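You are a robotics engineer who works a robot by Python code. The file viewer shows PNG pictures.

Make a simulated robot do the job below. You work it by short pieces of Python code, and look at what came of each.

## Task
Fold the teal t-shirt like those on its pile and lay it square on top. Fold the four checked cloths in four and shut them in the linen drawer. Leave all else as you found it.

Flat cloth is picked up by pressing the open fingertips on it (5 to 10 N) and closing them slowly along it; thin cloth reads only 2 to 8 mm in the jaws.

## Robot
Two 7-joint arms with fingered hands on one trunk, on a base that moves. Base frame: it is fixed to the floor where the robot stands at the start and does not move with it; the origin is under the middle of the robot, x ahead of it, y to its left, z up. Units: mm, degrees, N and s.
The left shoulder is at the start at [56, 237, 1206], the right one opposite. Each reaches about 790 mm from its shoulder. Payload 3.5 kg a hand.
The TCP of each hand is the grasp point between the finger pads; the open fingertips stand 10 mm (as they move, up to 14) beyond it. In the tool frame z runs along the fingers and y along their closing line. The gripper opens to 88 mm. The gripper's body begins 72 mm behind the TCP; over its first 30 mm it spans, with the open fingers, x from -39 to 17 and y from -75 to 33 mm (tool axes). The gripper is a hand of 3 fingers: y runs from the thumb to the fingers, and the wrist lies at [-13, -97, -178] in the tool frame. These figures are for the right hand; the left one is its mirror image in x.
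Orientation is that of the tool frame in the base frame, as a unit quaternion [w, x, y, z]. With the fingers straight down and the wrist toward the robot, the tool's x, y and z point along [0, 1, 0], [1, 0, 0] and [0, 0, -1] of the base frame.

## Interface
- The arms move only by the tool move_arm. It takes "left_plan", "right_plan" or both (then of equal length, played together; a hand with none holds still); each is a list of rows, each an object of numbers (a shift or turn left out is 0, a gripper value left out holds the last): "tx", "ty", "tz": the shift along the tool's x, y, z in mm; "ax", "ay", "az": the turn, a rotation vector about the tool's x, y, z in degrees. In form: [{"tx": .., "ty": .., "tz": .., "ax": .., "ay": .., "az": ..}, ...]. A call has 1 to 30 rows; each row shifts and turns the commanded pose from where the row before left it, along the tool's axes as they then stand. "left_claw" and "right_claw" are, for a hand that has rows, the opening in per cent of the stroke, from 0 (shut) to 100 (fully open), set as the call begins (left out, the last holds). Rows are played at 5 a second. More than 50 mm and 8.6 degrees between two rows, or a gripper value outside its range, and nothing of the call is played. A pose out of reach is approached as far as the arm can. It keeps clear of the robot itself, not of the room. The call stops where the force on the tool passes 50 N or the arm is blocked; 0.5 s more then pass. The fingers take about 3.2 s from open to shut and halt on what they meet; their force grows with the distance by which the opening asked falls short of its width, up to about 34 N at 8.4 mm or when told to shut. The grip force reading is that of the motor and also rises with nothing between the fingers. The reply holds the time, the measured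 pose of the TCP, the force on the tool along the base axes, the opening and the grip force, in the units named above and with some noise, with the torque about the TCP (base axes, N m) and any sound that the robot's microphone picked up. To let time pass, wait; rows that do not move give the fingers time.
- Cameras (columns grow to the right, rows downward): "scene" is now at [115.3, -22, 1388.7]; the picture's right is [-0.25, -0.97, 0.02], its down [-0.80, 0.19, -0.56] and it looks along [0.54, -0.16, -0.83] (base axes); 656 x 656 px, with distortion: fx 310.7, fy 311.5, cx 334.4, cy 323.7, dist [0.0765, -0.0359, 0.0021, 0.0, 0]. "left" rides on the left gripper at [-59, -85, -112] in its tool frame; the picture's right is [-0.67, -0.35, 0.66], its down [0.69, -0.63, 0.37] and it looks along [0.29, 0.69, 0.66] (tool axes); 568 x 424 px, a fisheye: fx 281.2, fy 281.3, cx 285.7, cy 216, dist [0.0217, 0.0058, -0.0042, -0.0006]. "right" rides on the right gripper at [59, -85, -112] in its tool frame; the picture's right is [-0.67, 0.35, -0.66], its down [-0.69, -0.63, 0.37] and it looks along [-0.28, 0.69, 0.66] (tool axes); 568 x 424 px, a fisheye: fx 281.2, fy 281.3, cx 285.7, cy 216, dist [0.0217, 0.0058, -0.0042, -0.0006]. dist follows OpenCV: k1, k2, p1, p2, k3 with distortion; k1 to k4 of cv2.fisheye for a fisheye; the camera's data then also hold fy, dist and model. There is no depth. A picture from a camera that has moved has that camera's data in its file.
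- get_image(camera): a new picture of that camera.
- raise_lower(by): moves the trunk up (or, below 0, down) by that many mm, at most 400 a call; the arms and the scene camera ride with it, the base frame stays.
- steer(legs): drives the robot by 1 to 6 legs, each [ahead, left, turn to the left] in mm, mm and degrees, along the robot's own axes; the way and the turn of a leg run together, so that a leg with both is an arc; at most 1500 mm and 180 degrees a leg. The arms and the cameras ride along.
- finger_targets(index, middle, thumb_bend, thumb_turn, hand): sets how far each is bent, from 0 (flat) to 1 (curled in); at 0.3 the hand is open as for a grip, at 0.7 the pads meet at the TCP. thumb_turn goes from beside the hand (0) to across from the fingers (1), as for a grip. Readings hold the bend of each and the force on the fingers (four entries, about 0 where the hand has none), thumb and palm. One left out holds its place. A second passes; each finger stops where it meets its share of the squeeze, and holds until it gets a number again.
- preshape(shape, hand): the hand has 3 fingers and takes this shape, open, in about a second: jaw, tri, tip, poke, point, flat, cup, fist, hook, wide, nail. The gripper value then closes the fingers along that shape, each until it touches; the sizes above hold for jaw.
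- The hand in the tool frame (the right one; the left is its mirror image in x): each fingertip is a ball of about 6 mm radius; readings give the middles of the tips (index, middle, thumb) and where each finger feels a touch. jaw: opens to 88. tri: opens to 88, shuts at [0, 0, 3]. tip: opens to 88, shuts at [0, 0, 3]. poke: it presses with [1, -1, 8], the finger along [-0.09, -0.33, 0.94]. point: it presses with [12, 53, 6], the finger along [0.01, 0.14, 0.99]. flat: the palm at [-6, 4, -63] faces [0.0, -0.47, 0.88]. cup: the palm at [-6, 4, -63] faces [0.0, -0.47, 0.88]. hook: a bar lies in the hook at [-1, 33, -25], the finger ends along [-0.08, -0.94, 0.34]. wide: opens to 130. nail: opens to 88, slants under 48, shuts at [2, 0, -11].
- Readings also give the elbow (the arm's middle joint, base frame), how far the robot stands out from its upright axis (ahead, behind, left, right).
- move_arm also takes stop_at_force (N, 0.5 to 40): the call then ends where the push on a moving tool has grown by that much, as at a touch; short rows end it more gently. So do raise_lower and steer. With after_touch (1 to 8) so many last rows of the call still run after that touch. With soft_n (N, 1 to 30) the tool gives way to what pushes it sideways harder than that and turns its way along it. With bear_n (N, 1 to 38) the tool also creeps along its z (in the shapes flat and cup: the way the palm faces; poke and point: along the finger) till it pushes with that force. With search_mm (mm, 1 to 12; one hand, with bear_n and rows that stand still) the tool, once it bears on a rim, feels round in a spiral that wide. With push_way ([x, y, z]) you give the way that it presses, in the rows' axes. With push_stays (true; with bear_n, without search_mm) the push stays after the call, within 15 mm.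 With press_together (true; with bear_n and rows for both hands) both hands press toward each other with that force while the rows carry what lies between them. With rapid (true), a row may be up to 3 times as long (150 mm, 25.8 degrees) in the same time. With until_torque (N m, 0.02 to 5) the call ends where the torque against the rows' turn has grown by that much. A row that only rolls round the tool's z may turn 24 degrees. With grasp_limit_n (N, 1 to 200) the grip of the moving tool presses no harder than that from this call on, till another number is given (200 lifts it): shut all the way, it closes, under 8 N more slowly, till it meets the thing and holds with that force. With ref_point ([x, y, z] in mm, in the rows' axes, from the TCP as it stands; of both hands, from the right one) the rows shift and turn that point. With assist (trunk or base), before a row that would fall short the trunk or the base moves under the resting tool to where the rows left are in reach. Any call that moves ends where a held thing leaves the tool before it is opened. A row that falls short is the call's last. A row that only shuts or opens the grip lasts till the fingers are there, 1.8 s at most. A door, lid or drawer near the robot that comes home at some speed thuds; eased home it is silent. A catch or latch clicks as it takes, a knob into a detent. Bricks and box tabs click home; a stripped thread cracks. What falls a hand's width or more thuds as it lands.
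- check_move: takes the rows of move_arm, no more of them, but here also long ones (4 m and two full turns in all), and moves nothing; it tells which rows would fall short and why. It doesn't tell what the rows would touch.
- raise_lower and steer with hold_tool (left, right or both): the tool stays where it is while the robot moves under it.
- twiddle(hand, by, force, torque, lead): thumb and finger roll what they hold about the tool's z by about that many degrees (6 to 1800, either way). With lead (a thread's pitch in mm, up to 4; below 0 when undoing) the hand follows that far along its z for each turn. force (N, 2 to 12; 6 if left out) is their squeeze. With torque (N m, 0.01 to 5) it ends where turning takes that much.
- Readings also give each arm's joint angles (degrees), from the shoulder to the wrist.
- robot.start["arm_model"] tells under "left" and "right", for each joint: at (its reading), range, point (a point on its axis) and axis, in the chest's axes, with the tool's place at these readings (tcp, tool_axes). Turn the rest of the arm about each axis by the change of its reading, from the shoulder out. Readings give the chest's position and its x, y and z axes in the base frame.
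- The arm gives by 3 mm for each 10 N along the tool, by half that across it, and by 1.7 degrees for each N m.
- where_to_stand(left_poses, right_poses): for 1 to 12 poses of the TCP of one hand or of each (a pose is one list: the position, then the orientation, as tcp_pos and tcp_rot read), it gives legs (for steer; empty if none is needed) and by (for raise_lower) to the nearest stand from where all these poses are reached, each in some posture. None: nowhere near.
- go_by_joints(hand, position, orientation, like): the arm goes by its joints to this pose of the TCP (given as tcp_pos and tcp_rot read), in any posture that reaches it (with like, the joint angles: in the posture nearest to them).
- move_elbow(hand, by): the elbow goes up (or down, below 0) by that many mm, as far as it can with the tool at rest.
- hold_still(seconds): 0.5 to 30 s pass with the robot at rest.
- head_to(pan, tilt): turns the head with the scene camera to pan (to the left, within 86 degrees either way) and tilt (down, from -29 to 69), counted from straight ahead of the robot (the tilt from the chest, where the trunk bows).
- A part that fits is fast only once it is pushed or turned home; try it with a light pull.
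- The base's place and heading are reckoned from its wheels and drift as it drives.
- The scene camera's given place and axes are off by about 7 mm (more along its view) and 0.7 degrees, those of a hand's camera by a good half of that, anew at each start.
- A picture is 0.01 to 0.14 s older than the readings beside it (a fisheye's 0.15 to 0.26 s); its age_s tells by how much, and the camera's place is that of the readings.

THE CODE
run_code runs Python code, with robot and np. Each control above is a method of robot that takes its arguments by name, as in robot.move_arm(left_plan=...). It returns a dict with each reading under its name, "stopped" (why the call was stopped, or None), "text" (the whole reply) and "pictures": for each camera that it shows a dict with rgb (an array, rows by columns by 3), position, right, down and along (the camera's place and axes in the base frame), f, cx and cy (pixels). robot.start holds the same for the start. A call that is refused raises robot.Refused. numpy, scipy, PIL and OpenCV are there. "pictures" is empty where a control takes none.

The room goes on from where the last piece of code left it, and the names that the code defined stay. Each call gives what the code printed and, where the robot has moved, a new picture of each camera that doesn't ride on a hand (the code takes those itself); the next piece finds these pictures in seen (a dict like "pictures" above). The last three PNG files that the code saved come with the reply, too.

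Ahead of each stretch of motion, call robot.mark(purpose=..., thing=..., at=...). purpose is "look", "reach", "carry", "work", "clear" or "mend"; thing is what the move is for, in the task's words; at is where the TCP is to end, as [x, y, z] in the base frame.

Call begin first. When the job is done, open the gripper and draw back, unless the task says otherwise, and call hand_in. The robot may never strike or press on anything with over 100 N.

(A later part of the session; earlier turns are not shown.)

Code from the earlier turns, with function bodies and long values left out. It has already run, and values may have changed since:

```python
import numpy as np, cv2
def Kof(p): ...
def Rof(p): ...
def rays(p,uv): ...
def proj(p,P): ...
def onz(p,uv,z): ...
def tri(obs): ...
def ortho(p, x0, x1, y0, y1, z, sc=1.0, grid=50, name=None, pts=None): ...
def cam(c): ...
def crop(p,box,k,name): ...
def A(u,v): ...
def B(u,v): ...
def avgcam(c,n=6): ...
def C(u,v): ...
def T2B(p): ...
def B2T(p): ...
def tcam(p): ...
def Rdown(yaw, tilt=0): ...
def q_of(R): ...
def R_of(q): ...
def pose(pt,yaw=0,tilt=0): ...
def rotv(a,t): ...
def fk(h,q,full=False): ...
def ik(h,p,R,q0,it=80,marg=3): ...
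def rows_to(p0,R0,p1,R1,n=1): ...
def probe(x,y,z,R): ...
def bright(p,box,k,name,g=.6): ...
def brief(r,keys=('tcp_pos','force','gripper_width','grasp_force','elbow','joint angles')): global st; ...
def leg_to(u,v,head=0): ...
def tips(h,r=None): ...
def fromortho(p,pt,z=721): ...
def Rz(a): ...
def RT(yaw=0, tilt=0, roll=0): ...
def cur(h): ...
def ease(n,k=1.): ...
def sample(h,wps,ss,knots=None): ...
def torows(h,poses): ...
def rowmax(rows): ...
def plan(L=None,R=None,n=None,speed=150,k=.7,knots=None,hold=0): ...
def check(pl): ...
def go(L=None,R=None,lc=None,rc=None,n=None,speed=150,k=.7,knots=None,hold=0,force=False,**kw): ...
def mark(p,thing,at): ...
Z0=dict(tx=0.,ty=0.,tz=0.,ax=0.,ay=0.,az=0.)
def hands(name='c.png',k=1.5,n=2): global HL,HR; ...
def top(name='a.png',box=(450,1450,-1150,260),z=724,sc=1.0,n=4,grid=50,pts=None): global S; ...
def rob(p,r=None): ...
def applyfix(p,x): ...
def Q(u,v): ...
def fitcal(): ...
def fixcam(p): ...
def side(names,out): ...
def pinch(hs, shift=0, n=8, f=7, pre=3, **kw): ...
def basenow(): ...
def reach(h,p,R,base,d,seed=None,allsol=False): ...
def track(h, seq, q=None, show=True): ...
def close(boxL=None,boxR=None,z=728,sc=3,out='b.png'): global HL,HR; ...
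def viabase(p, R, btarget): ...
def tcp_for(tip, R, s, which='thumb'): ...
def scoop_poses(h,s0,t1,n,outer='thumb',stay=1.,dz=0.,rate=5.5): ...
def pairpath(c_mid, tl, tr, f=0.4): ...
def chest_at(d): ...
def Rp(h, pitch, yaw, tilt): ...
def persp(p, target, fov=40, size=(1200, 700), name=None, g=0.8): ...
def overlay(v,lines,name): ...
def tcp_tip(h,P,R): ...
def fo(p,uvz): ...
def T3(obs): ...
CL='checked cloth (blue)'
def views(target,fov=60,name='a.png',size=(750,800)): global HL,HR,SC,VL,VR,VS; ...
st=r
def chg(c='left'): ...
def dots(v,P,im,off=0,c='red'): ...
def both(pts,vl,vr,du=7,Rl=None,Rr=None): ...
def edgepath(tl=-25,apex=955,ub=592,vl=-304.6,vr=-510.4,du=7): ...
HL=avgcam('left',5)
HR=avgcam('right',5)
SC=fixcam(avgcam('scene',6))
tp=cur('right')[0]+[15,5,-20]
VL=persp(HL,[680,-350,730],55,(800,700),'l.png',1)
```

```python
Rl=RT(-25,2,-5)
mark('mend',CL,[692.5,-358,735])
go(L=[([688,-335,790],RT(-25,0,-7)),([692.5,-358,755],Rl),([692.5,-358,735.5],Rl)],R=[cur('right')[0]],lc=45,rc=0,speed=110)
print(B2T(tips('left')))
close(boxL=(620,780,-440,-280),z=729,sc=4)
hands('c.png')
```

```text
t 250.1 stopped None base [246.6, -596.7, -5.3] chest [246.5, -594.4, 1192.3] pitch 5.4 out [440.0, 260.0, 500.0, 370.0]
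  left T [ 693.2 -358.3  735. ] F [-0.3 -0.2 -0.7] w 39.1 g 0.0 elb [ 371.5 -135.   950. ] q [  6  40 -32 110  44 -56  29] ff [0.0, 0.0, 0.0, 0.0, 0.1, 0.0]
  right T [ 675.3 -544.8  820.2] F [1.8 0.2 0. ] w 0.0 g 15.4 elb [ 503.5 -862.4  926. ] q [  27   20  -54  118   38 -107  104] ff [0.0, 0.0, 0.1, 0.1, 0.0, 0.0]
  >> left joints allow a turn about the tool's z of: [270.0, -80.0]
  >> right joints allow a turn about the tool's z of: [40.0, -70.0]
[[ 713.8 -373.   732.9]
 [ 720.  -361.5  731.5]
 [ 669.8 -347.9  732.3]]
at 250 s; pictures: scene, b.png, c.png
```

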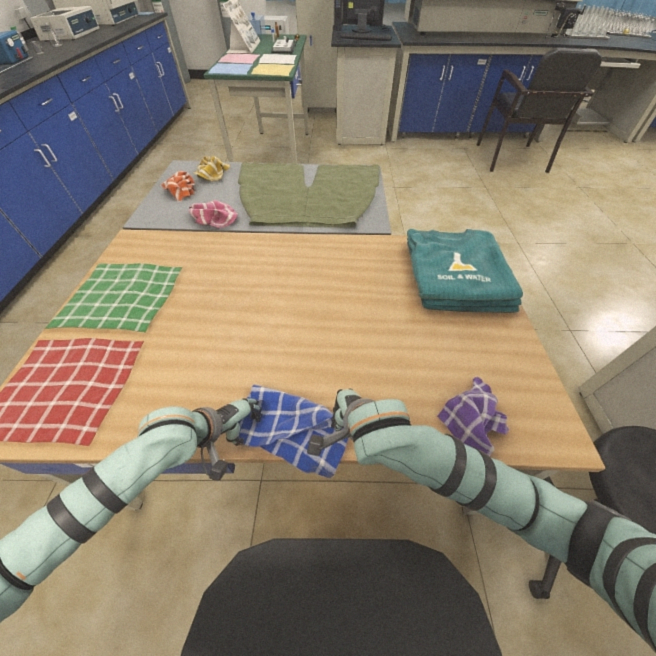

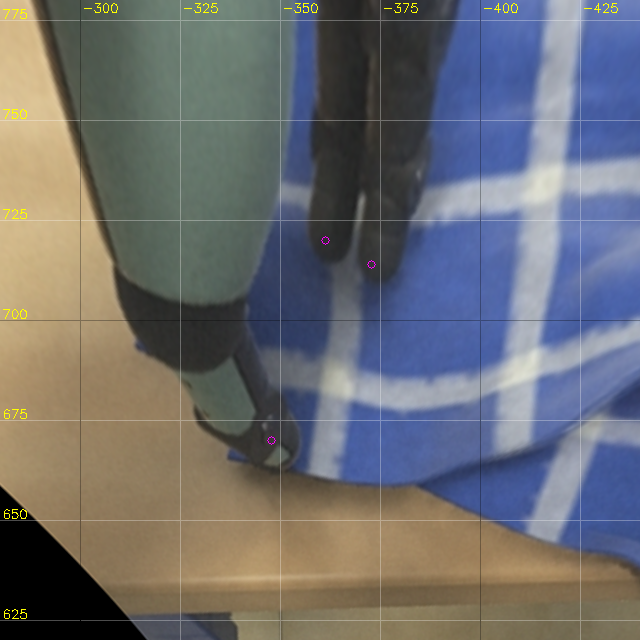

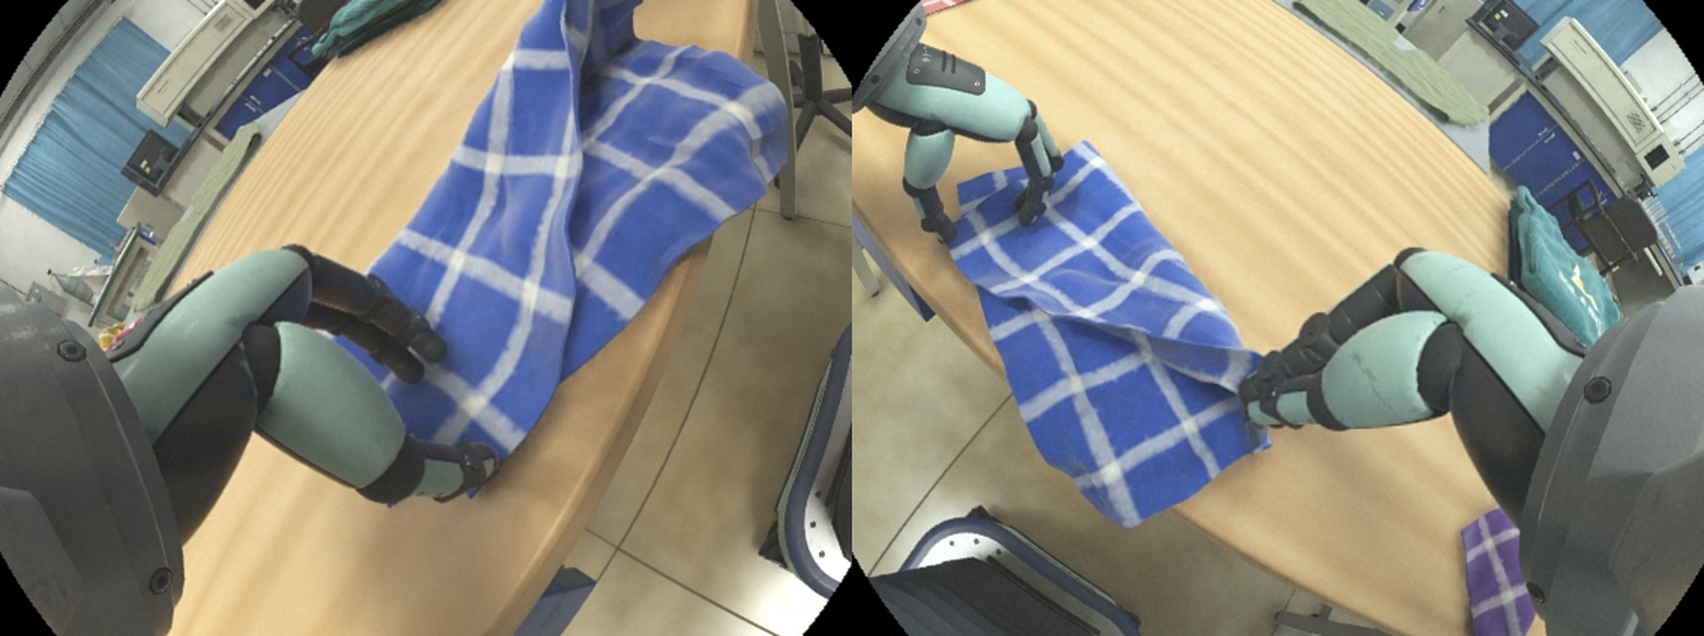

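```python
pinch(['left'],shift=-17,n=8,f=7,pre=4)
mark('mend',CL,[672,-350,800])
go(L=[([674,-351,765],RT(-22,0,-6)),([670,-350,800],RT(-15,-5,-10))],speed=100)
hands('c.png')
top('a.png',box=(580,900,-620,-200),z=728,sc=2.5)
```

```text
t 251.6 stopped None base [246.6, -596.7, -5.3] chest [245.5, -594.7, 1192.4] pitch 5.4 out [440.0, 260.0, 500.0, 380.0]
  left T [ 693.3 -358.9  731.2] F [-1.3 -0.8  8.9] w 39.6 g 0.1 elb [ 372.8 -137.   949. ] q [  6  40 -32 109  44 -55  29] ff [0.0, 0.1, 0.0, 0.0, 0.1, 0.0]
  right T [ 675.  -545.   820.2] F [1.8 0.3 0. ] w 0.0 g 14.7 elb [ 504.4 -862.3  926. ] q [  27   20  -54  118   38 -106  104] ff [0.0, 0.1, 0.0, 0.0, 0.1, 0.0]
  >> left_mean force: [-0.62, -0.37, 3.35]
  >> right_mean force: [1.82, 0.07, -0.02]
  >> left joints allow a turn about the tool's z of: [270.0, -70.0]
t 253.9 stopped None base [246.6, -596.7, -5.3] chest [245.7, -594.7, 1192.3] pitch 5.4 out [410.0, 260.0, 510.0, 370.0]
  left T [ 677.9 -352.1  731.4] F [ 0.6 -1.2  4.8] w 0.0 g 14.5 elb [ 357.8 -129.8  953. ] q [  3  42 -31 112  43 -54  29] ff [0.0, 0.1, 0.1, 0.0, 0.0, 0.1]
  right T [ 675.1 -545.   820.3] F [ 1.8  0.4 -0.1] w 0.0 g 15.0 elb [ 504.4 -862.3  926. ] q [  27   20  -54  118   38 -106  104] ff [0.0, 0.0, 0.1, 0.1, 0.0, 0.0]
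  >> left joints allow a turn about the tool's z of: [270.0, -70.0]
t 255.4 stopped None base [246.6, -596.7, -5.3] chest [246.3, -594.3, 1192.3] pitch 5.4 out [410.0, 260.0, 520.0, 370.0]
  left T [ 669.9 -349.2  798.2] F [-1.  -0.8  0.6] w 0.0 g 15.5 elb [ 365.7 -120.7  962. ] q [  4  43 -25 124  54 -76  50] ff [0.0, 0.0, 0.0, 0.0, 0.0, 0.0]
  right T [ 675.2 -544.7  820.4] F [1.8 0.1 0. ] w 0.0 g 14.8 elb [ 503.5 -862.4  926. ] q [  27   20  -54  118   38 -107  104] ff [0.1, 0.0, 0.1, 0.1, 0.0, 0.0]
  >> left joints allow a turn about the tool's z of: [280.0, -80.0]
at 256 s; pictures: scene, c.png, a.png
```

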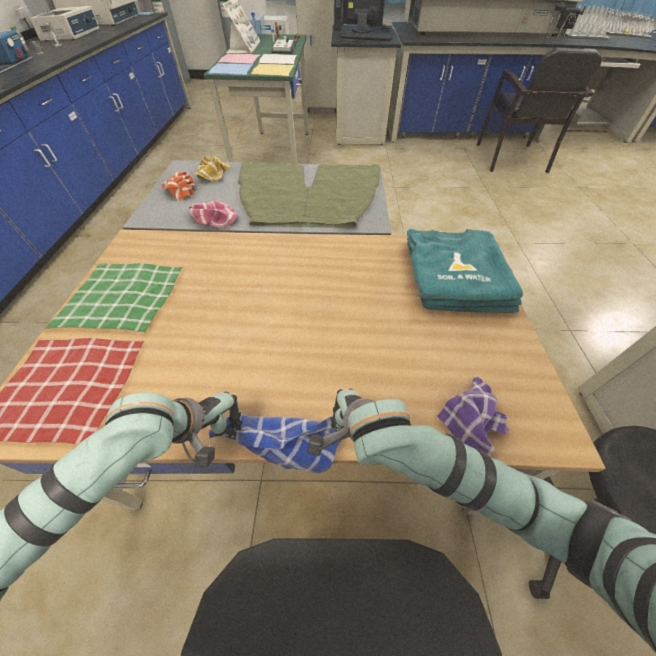

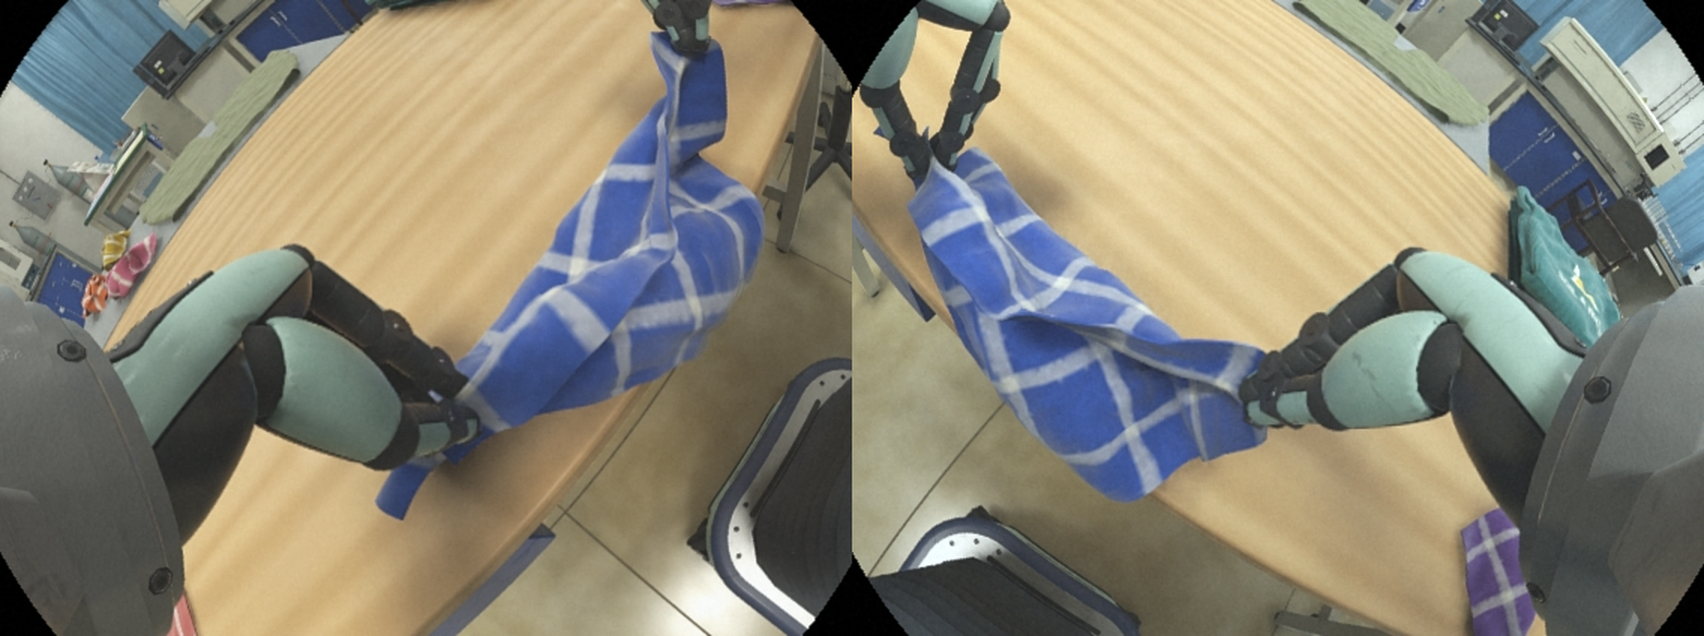

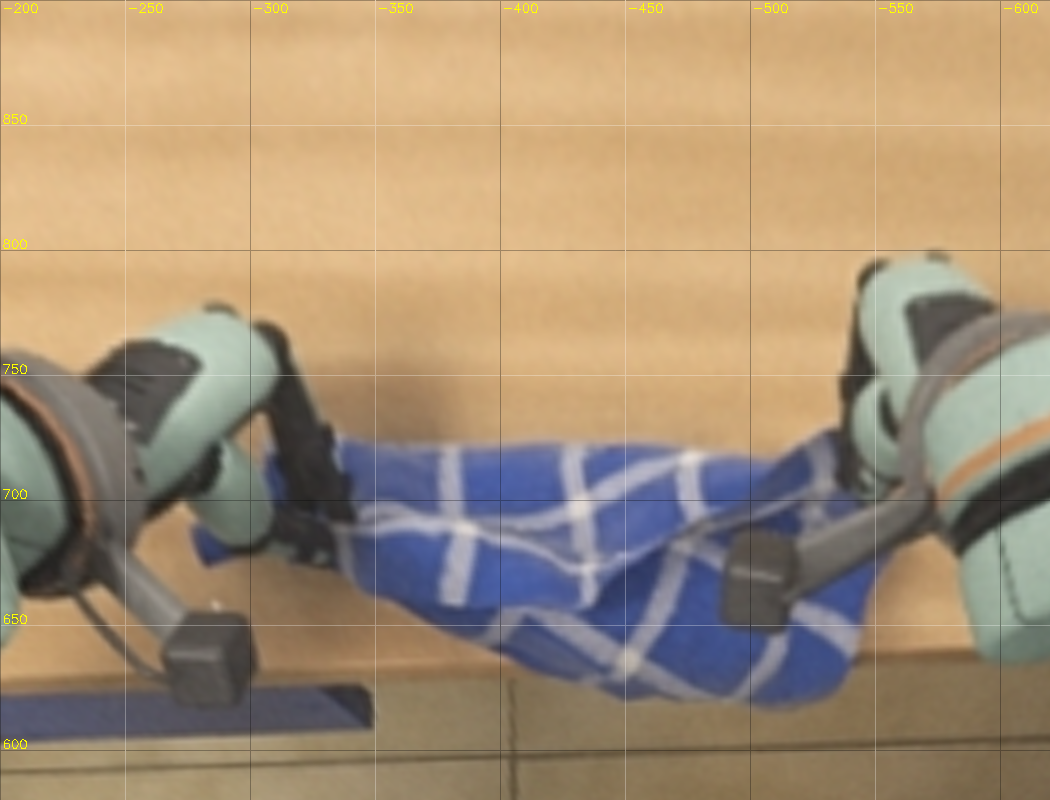

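```python
Lw=[([670,-348,799],RT(-15,-5,-10)),([680,-305,830],RT(-15,-3,-25)),([720,-330,900],RT(-12,0,-45))]
for tgt,Rr in (([770,-560,1105],RT(6,10,35)),([770,-560,1105],RT(6,0,45)),([760,-560,1105],RT(10,20,30))):
    Rw=[([675.2,-544.7,821],cur('right')[1]),([700,-548,900],RT(5,-3,18)),(tgt,Rr)]
    pl=plan(Lw,Rw,n=22,k=.3,knots=[0,.2,.45,1]); print(check(pl))
    track('right',[None]+[(w[0],w[1],basenow(),1199-st['chest position'][2]) for w in Rw[1:]])
```

```text
(True, 'every row is in reach')
right [ 700 -548  900] err 0.2 q [  31   20  -45  125   50 -113  104] elb [ 526.8 -861.3  938.6]
right [ 770 -560 1105] err 0.0 q [  48   22  -20  128   71 -113  103] elb [ 604.6 -858.4 1003.5]
(True, 'every row is in reach')
right [ 700 -548  900] err 0.2 q [  31   20  -45  125   50 -113  104] elb [ 526.8 -861.3  938.6]
right [ 770 -560 1105] err 0.0 q [  46   22  -16  125   80 -109  106] elb [ 599.4 -862.6  999. ]
(True, 'every row is in reach')
right [ 700 -548  900] err 0.2 q [  31   20  -45  125   50 -113  104] elb [ 526.8 -861.3  938.6]
right [ 760 -560 1105] err 0.0 q [  46   25  -25  134   61 -106   95] elb [ 596.6 -873.9  999.9]
at 259 s; pictures: scene
```

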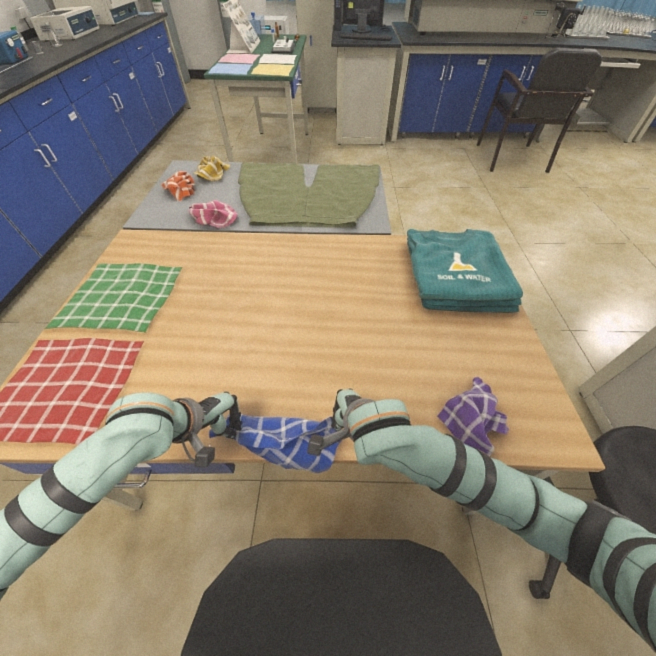

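```python
Lw=[([670,-348,799],RT(-15,-5,-10)),([680,-305,830],RT(-15,-3,-25)),([735,-370,880],RT(-12,0,-48))]
Rw=[([675.2,-544.7,821],cur('right')[1]),([705,-548,890],RT(5,-3,18)),([770,-560,1070],RT(6,0,42))]
mark('mend',CL,Rw[-1][0])
go(L=Lw,R=Rw,lc=55,n=20,k=.5,knots=[0,.17,.45,1],hold=2)
views([770,-545,900],fov=70)
```

```text
t 263.5 stopped None base [246.6, -596.7, -5.3] chest [247.5, -594.6, 1191.8] pitch 5.5 out [490.0, 260.0, 530.0, 400.0]
  left T [ 735.9 -370.3  879.3] F [-1.6 -1.8 -0.3] w 48.0 g 0.0 elb [ 402.4 -108.1  978. ] q [ 11  46 -16 109  97 -57  34] ff [0.0, 0.1, 0.0, 0.0, 0.0, 0.0]
  right T [ 771.2 -559.8 1070.3] F [ 0.2 -0.6  0.5] w 0.0 g 15.4 elb [ 591.3 -879.7  995. ] q [  44   26  -21  125   75 -105  104] ff [0.0, 0.0, 0.0, 0.0, 0.0, 0.1]
  >> left_mean force: [-1.74, -1.96, -0.01]
  >> right_mean force: [0.1, -0.87, 0.77]
  >> left joints allow a turn about the tool's z of: [100.0, -140.0]
  >> right joints allow a turn about the tool's z of: [40.0, -150.0]
at 264 s; pictures: scene, a.png
```

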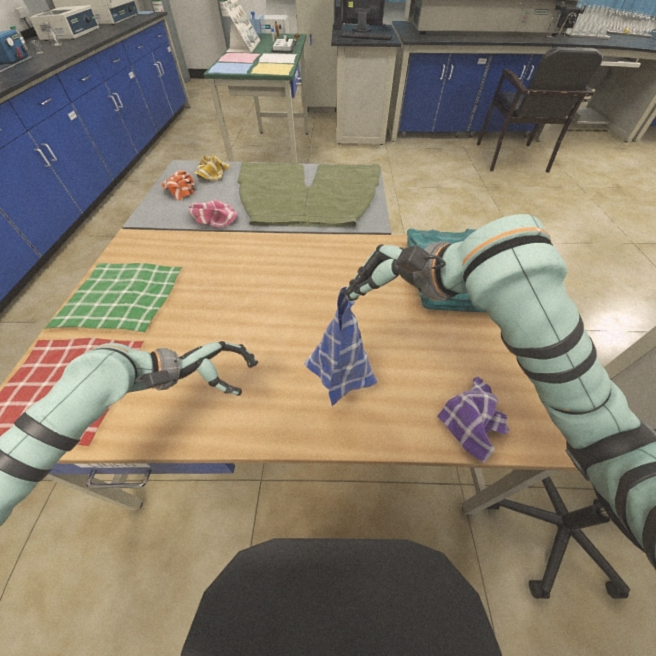

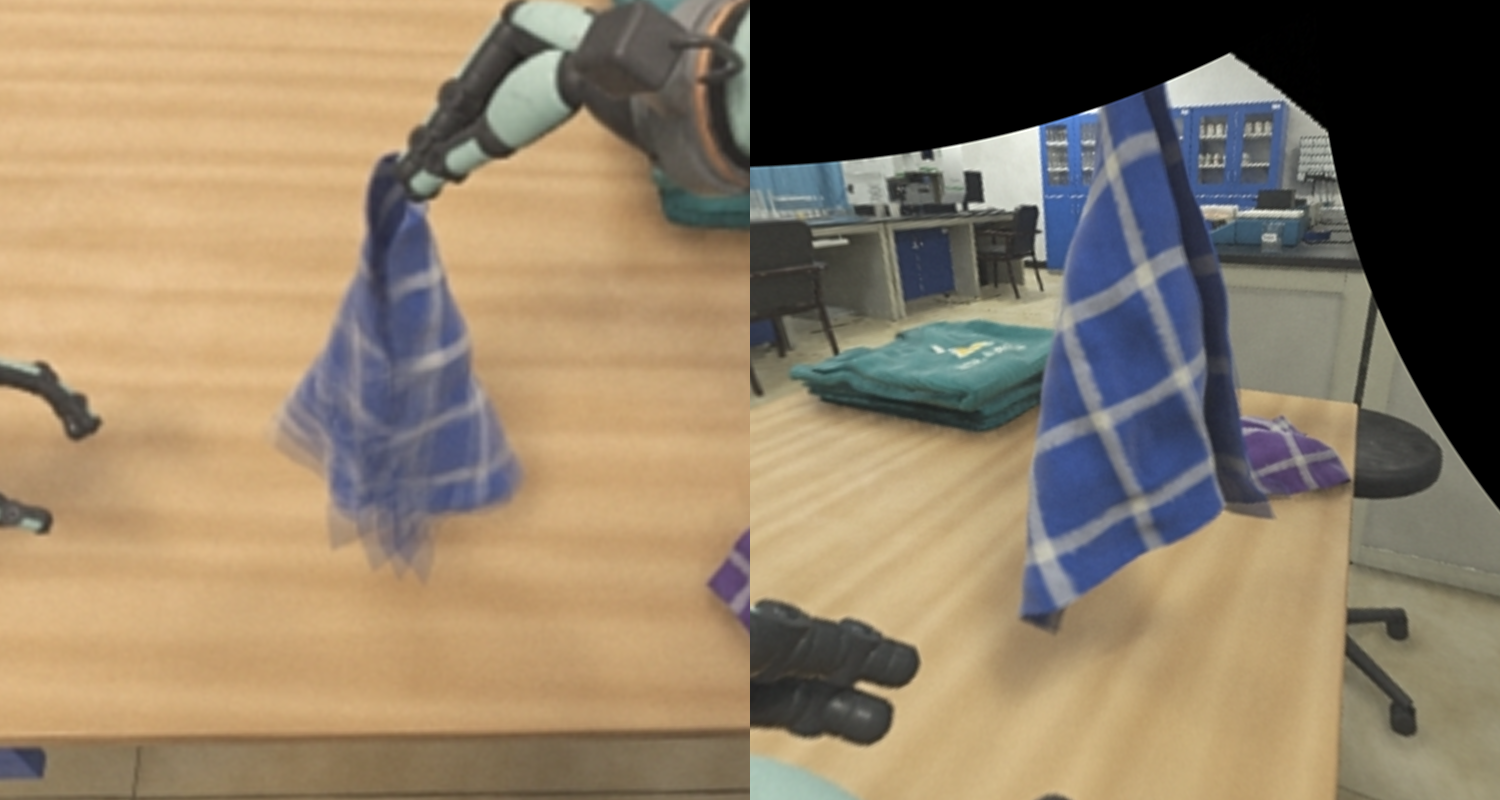

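```python
brief(robot.hold_still(seconds=2.0))
views([770,-545,880],fov=60)
VR=persp(HR,[770,-555,900],50,(800,800),'r.png',1)
```

```text
t 268.5 stopped None base [246.6, -596.7, -5.3] chest [247.4, -594.5, 1191.8] pitch 5.5 out [490.0, 260.0, 530.0, 400.0]
  left T [ 735.7 -370.   879.3] F [-1.8 -1.8 -0.2] w 48.0 g 0.1 elb [ 402.3 -107.1  979. ] q [ 11  46 -16 109  97 -57  34] ff [0.0, 0.0, 0.2, 0.0, 0.0, 0.1]
  right T [ 771.  -559.6 1070.2] F [ 0.2 -0.7  0.6] w 0.0 g 15.0 elb [ 591.3 -879.7  994. ] q [  44   26  -21  125   75 -105  104] ff [0.1, 0.0, 0.0, 0.0, 0.0, 0.1]
  >> left_mean force: [-1.87, -1.6, -0.27]
  >> right_mean force: [0.11, -0.68, 0.55]
at 269 s; pictures: scene, a.png, r.png
```

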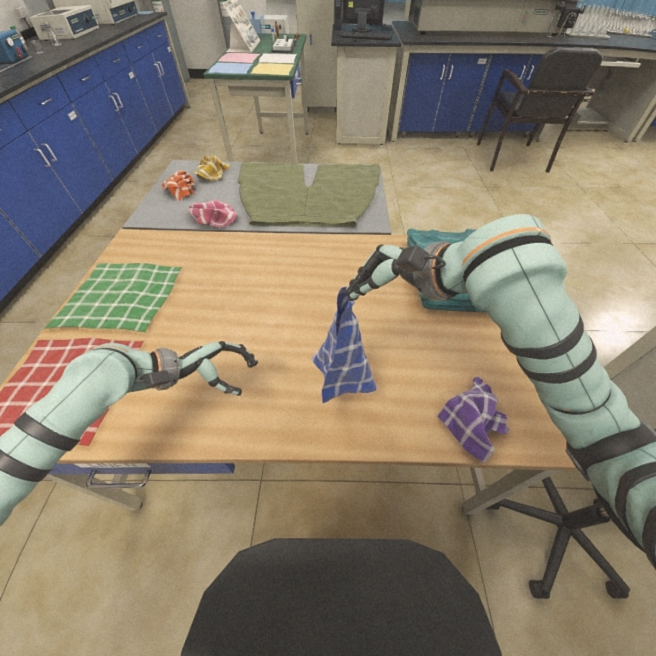

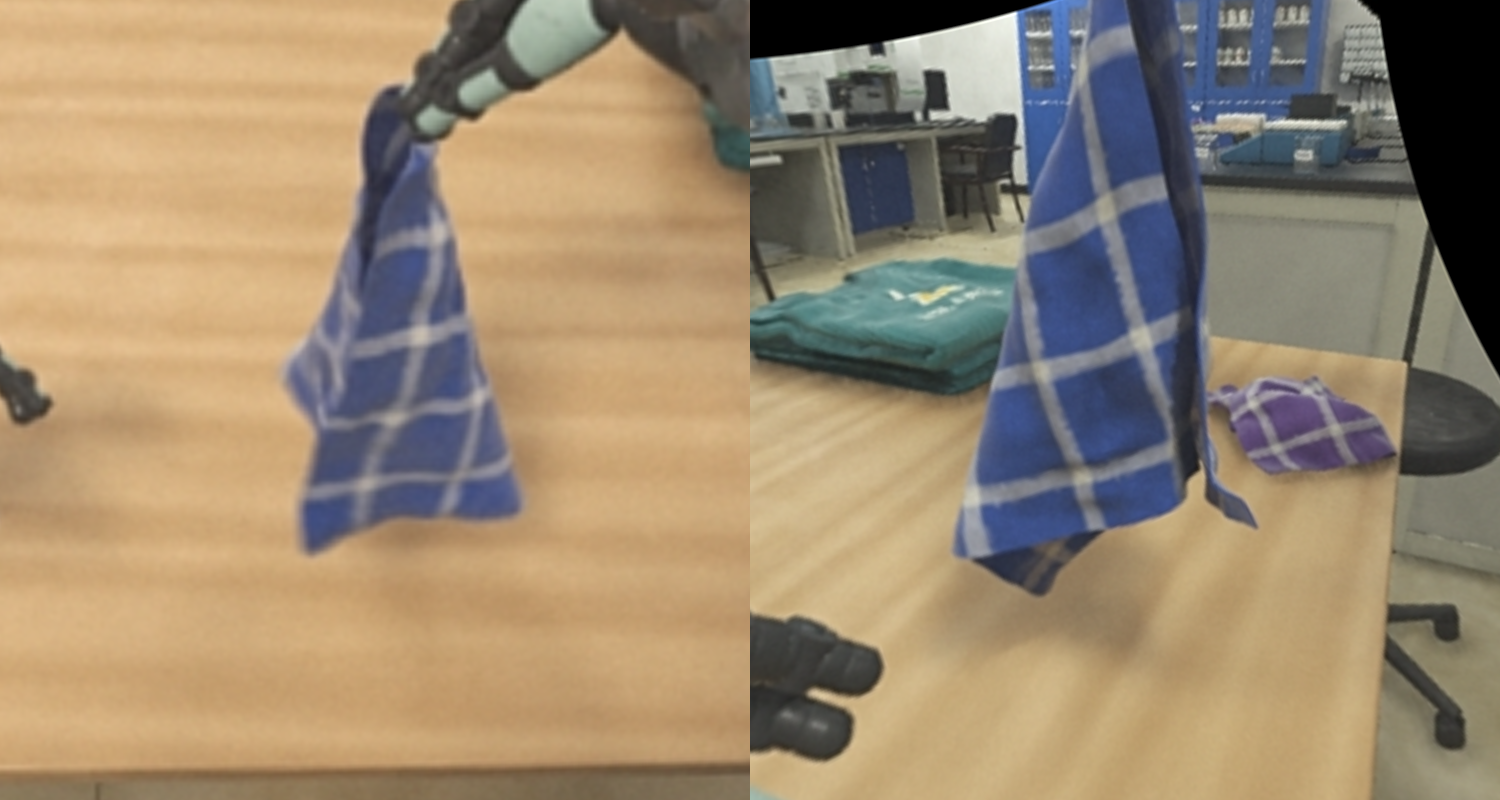

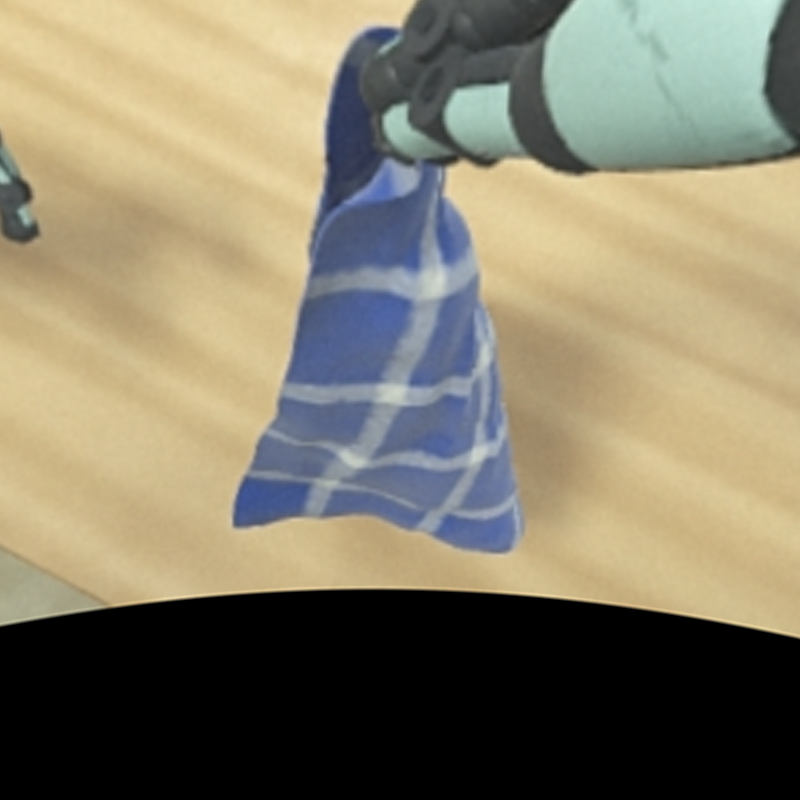

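```python
A=T3([(VS,(308,552)),(VL,(507,527)),(VR,(235,527))])
B=T3([(VS,(322,428)),(VL,(435,500))])
C=T3([(VS,(285,375)),(VL,(205,552))])
D=T3([(VS,(520,513)),(VR,(515,550))])
print(tcam(HL)['position'],tcam(SC)['position'],tcam(HR)['position'])
views([745,-535,850],fov=32)
```

```text
[ 703.3 -515.6  852.2] [0.5 1.6 1.9]
[ 745.2 -518.8  863.4] [16.1 16.1]
[ 829.3 -494.2  813.5] [1.8 1.8]
[ 763.4 -622.3  779.7] [1.1 1.1]
[ 662.6 -310.1  998.5] [ 447.1 -552.1 1388.8] [ 689.  -599.2 1192.9]
at 269 s; pictures: a.png
```

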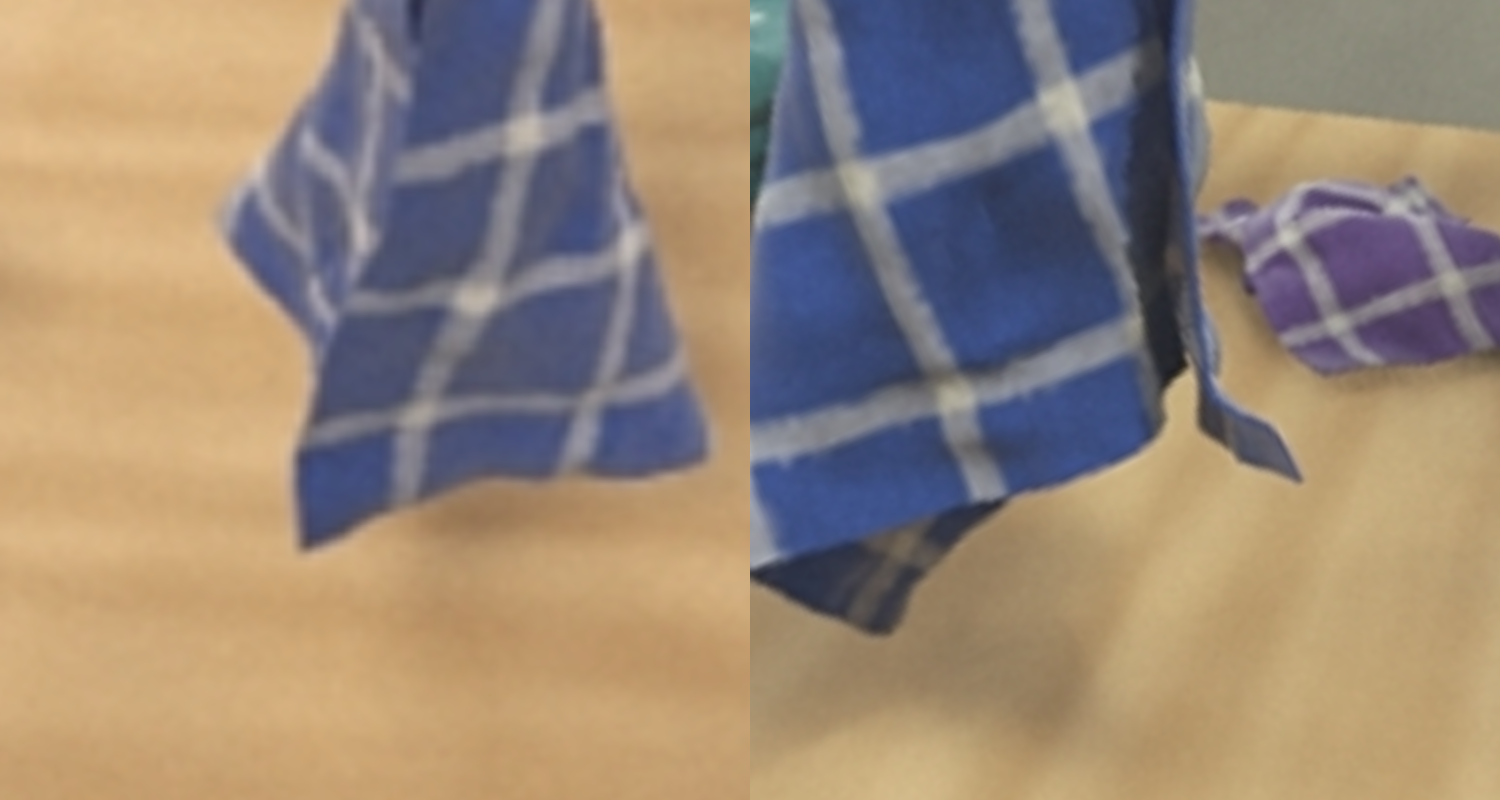

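```python
A=T3([(VS,(302,549)),(VL,(552,483))])
E1=T3([(VS,(300,445)),(VL,(458,395))])
E2=T3([(VS,(345,303)),(VL,(447,265))])
VR=persp(HR,[735,-535,870],25,(800,800),'r.png',1)
for px in [(415,432),(392,322),(250,400),(310,105)]:
    print(px,[np.round(B2T(VL['position']+t*(lambda d:d/np.linalg.norm(d))(VL['along']+VL['right']*(px[0]-375)/VL['f']+VL['down']*(px[1]-400)/VL['f']))) for t in (230,250,270)])
print(B2T(tips('left')))
```

```text
[ 702.4 -519.4  849.1] [0.2 0.2]
[ 722.  -518.   866.2] [0.4 0.4]
[ 735.9 -527.9  893.3] [9.6 9.6]
(415, 432) [array([ 722., -493.,  873.]), array([ 727., -509.,  862.]), array([ 733., -525.,  851.])]
(392, 322) [array([ 729., -501.,  889.]), array([ 735., -518.,  880.]), array([ 741., -534.,  870.])]
(250, 400) [array([ 750., -485.,  878.]), array([ 758., -501.,  867.]), array([ 765., -516.,  857.])]
(310, 105) [array([ 748., -510.,  923.]), array([ 755., -527.,  917.]), array([ 763., -545.,  910.])]
[[ 764.3 -383.   879.3]
 [ 766.4 -372.4  870.9]
 [ 705.3 -365.4  878.2]]
at 269 s; pictures: r.png
```

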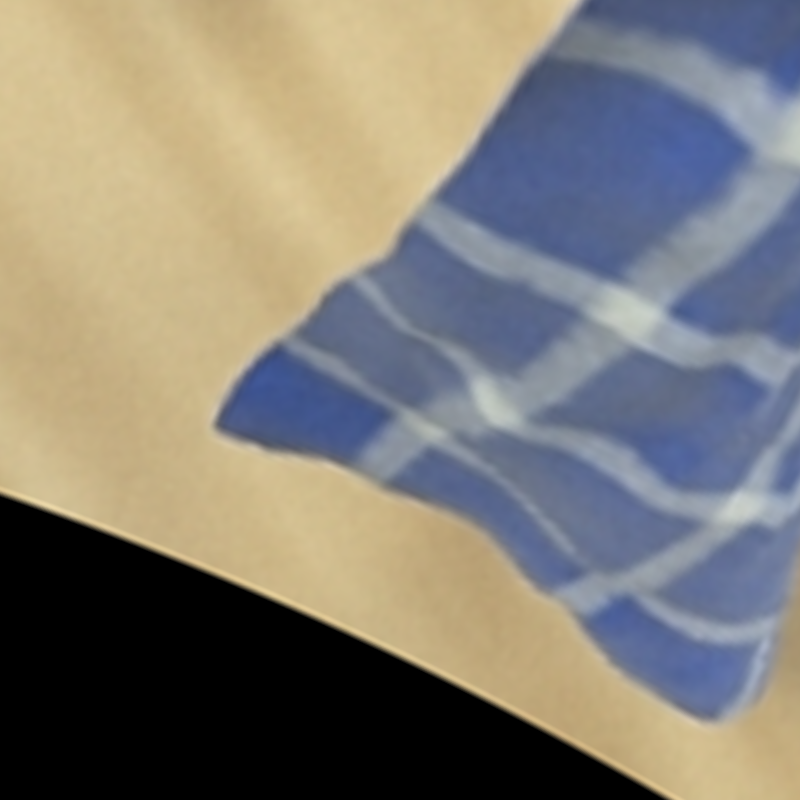

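```python
def Ryz(y,z):
    z=np.array(z,float); z/=np.linalg.norm(z); y=np.array(y,float); y-=z*(y@z); y/=np.linalg.norm(y); return np.column_stack([np.cross(y,z),y,z])
Rg=Ryz([.72,0,-.69],[0.08,-1,-0.12]); P=np.array([714,-535,856.]); s=12+.88*32
G=P+Rg[:,1]*(12-s/2)-Rg[:,2]*2.5
print(G)
Lw=[(G-Rg[:,2]*70,Rg),(G,Rg)]
pl=plan(Lw,None,speed=110); print(check(pl))
mark('mend',CL,G)
go(L=Lw,lc=32,speed=100)
print(B2T(tips('left')))
views([720,-535,856],fov=45)
```

```text
[ 708.  -533.7  861.8]
(True, 'every row is in reach')
t 272.9 stopped None base [246.6, -596.7, -5.3] chest [247.0, -595.3, 1192.0] pitch 5.5 out [490.0, 260.0, 400.0, 400.0]
  left T [ 708.6 -534.5  861.3] F [-2.3 -2.4  0.1] w 26.9 g 0.1 elb [ 368.8 -226.2  902. ] q [  5  20 -27 114  59 -57 109] ff [0.0, 0.1, 0.1, 0.0, 0.1, 0.1]
  right T [ 771.1 -560.4 1070.2] F [ 0.3 -0.8  0.4] w 0.0 g 14.8 elb [ 591.3 -879.7  995. ] q [  44   26  -21  125   75 -105  104] ff [0.0, 0.1, 0.1, 0.1, 0.1, 0.0]
  >> left joints allow a turn about the tool's z of: [360.0, -110.0]
[[ 727.1 -535.2  851. ]
 [ 716.7 -534.2  840.5]
 [ 693.5 -540.2  875.2]]
at 273 s; pictures: scene, a.png
```

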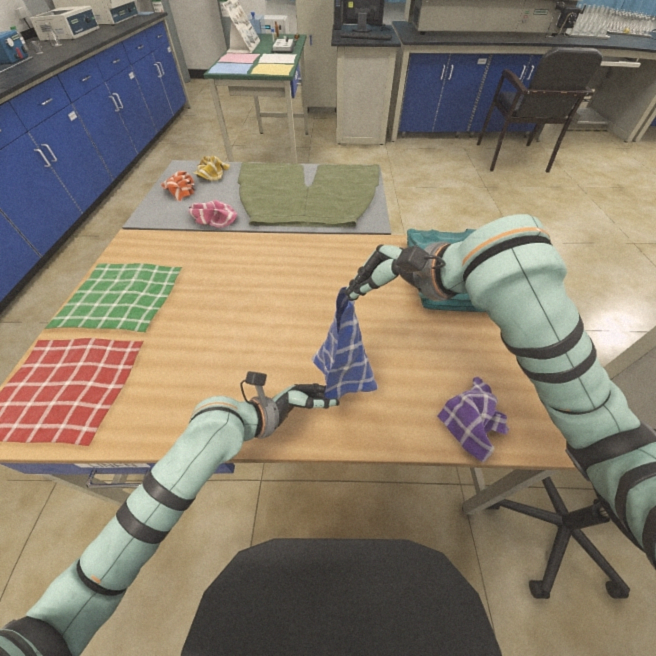

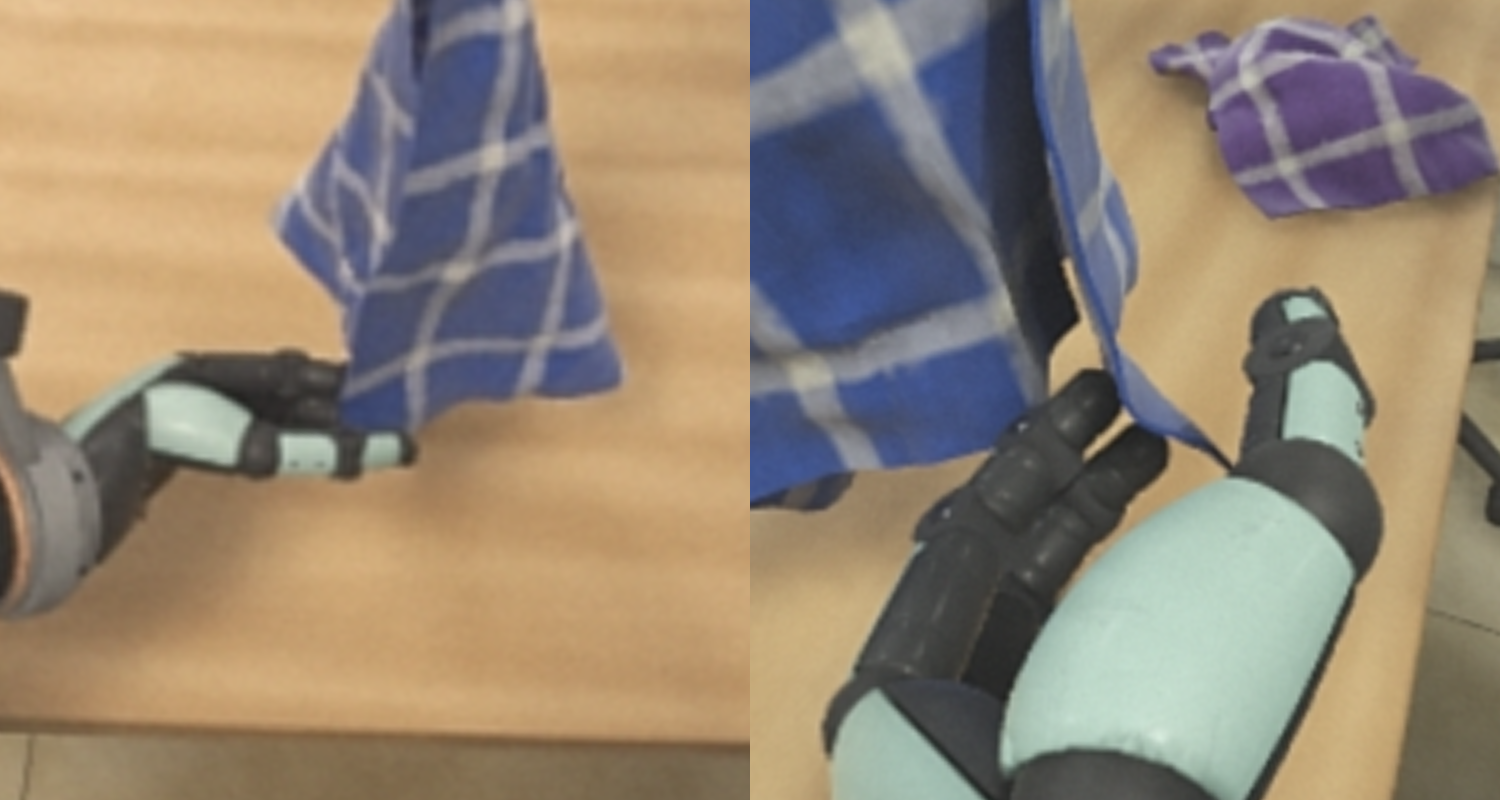

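```python
r=robot.move_arm(left_plan=[dict(Z0,ty=9/5,tz=.6)]*5+[Z0]*2,left_claw=0); brief(r)
Lw=[([715,-430,885],RT(-5,-28,-58)),([725,-322,985],RT(-5,-15,-32))]
Rw=[([756,-552,1035],RT(6,-7,38)),([732,-536,990],RT(6,-15,32))]
mark('mend',CL,Lw[-1][0])
go(L=Lw,R=Rw,speed=130,knots=[0,.45,1],hold=2)
hands('c.png')
SC=fixcam(avgcam('scene',3)); VS=persp(SC,[728,-430,900],50,(1000,800),'a.png',1)
```

```text
t 274.8 stopped None base [246.6, -596.7, -5.3] chest [247.1, -595.2, 1192.0] pitch 5.5 out [490.0, 260.0, 400.0, 400.0]
  left T [ 715.  -536.5  854.9] F [-2.5 -2.4 -0.1] w 0.0 g 8.8 elb [ 374.2 -229.5  901. ] q [  6  20 -27 112  59 -56 108] ff [0.0, 0.1, 0.0, 0.0, 0.0, 0.0]
  right T [ 771.1 -560.3 1070.2] F [ 0.2 -0.8  0.4] w 0.0 g 15.1 elb [ 591.3 -879.7  995. ] q [  44   26  -21  125   75 -105  104] ff [0.0, 0.1, 0.1, 0.0, 0.1, 0.0]
  >> left_mean force: [-2.62, -2.14, -0.29]
  >> right_mean force: [0.16, -0.8, 0.43]
  >> left joints allow a turn about the tool's z of: [360.0, -110.0]
t 278.4 stopped None base [246.6, -596.7, -5.3] chest [247.6, -594.0, 1191.8] pitch 5.5 out [470.0, 260.0, 580.0, 380.0]
  left T [ 725.  -321.6  985.5] F [-2.6 -3.2 -0.5] w 0.0 g 14.5 elb [ 448.4  -47.9 1093. ] q [ 26  68 -17 121 104 -80  74] ff [0.0, 0.1, 0.1, 0.1, 0.0, 0.0]
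  right T [ 731.7 -534.4  989.5] F [1.3 1.4 2.3] w 0.0 g 14.9 elb [ 594.5 -865.2  992. ] q [  45   24  -33  120   81 -115  116] ff [0.0, 0.0, 0.0, 0.0, 0.0, 0.1]
  >> left_mean force: [-2.75, -2.82, -0.69]
  >> right_mean force: [1.59, 1.1, 1.7]
  >> left joints allow a turn about the tool's z of: [90.0, -110.0]
  >> right joints allow a turn about the tool's z of: [40.0, -150.0]
at 279 s; pictures: scene, c.png, a.png
```

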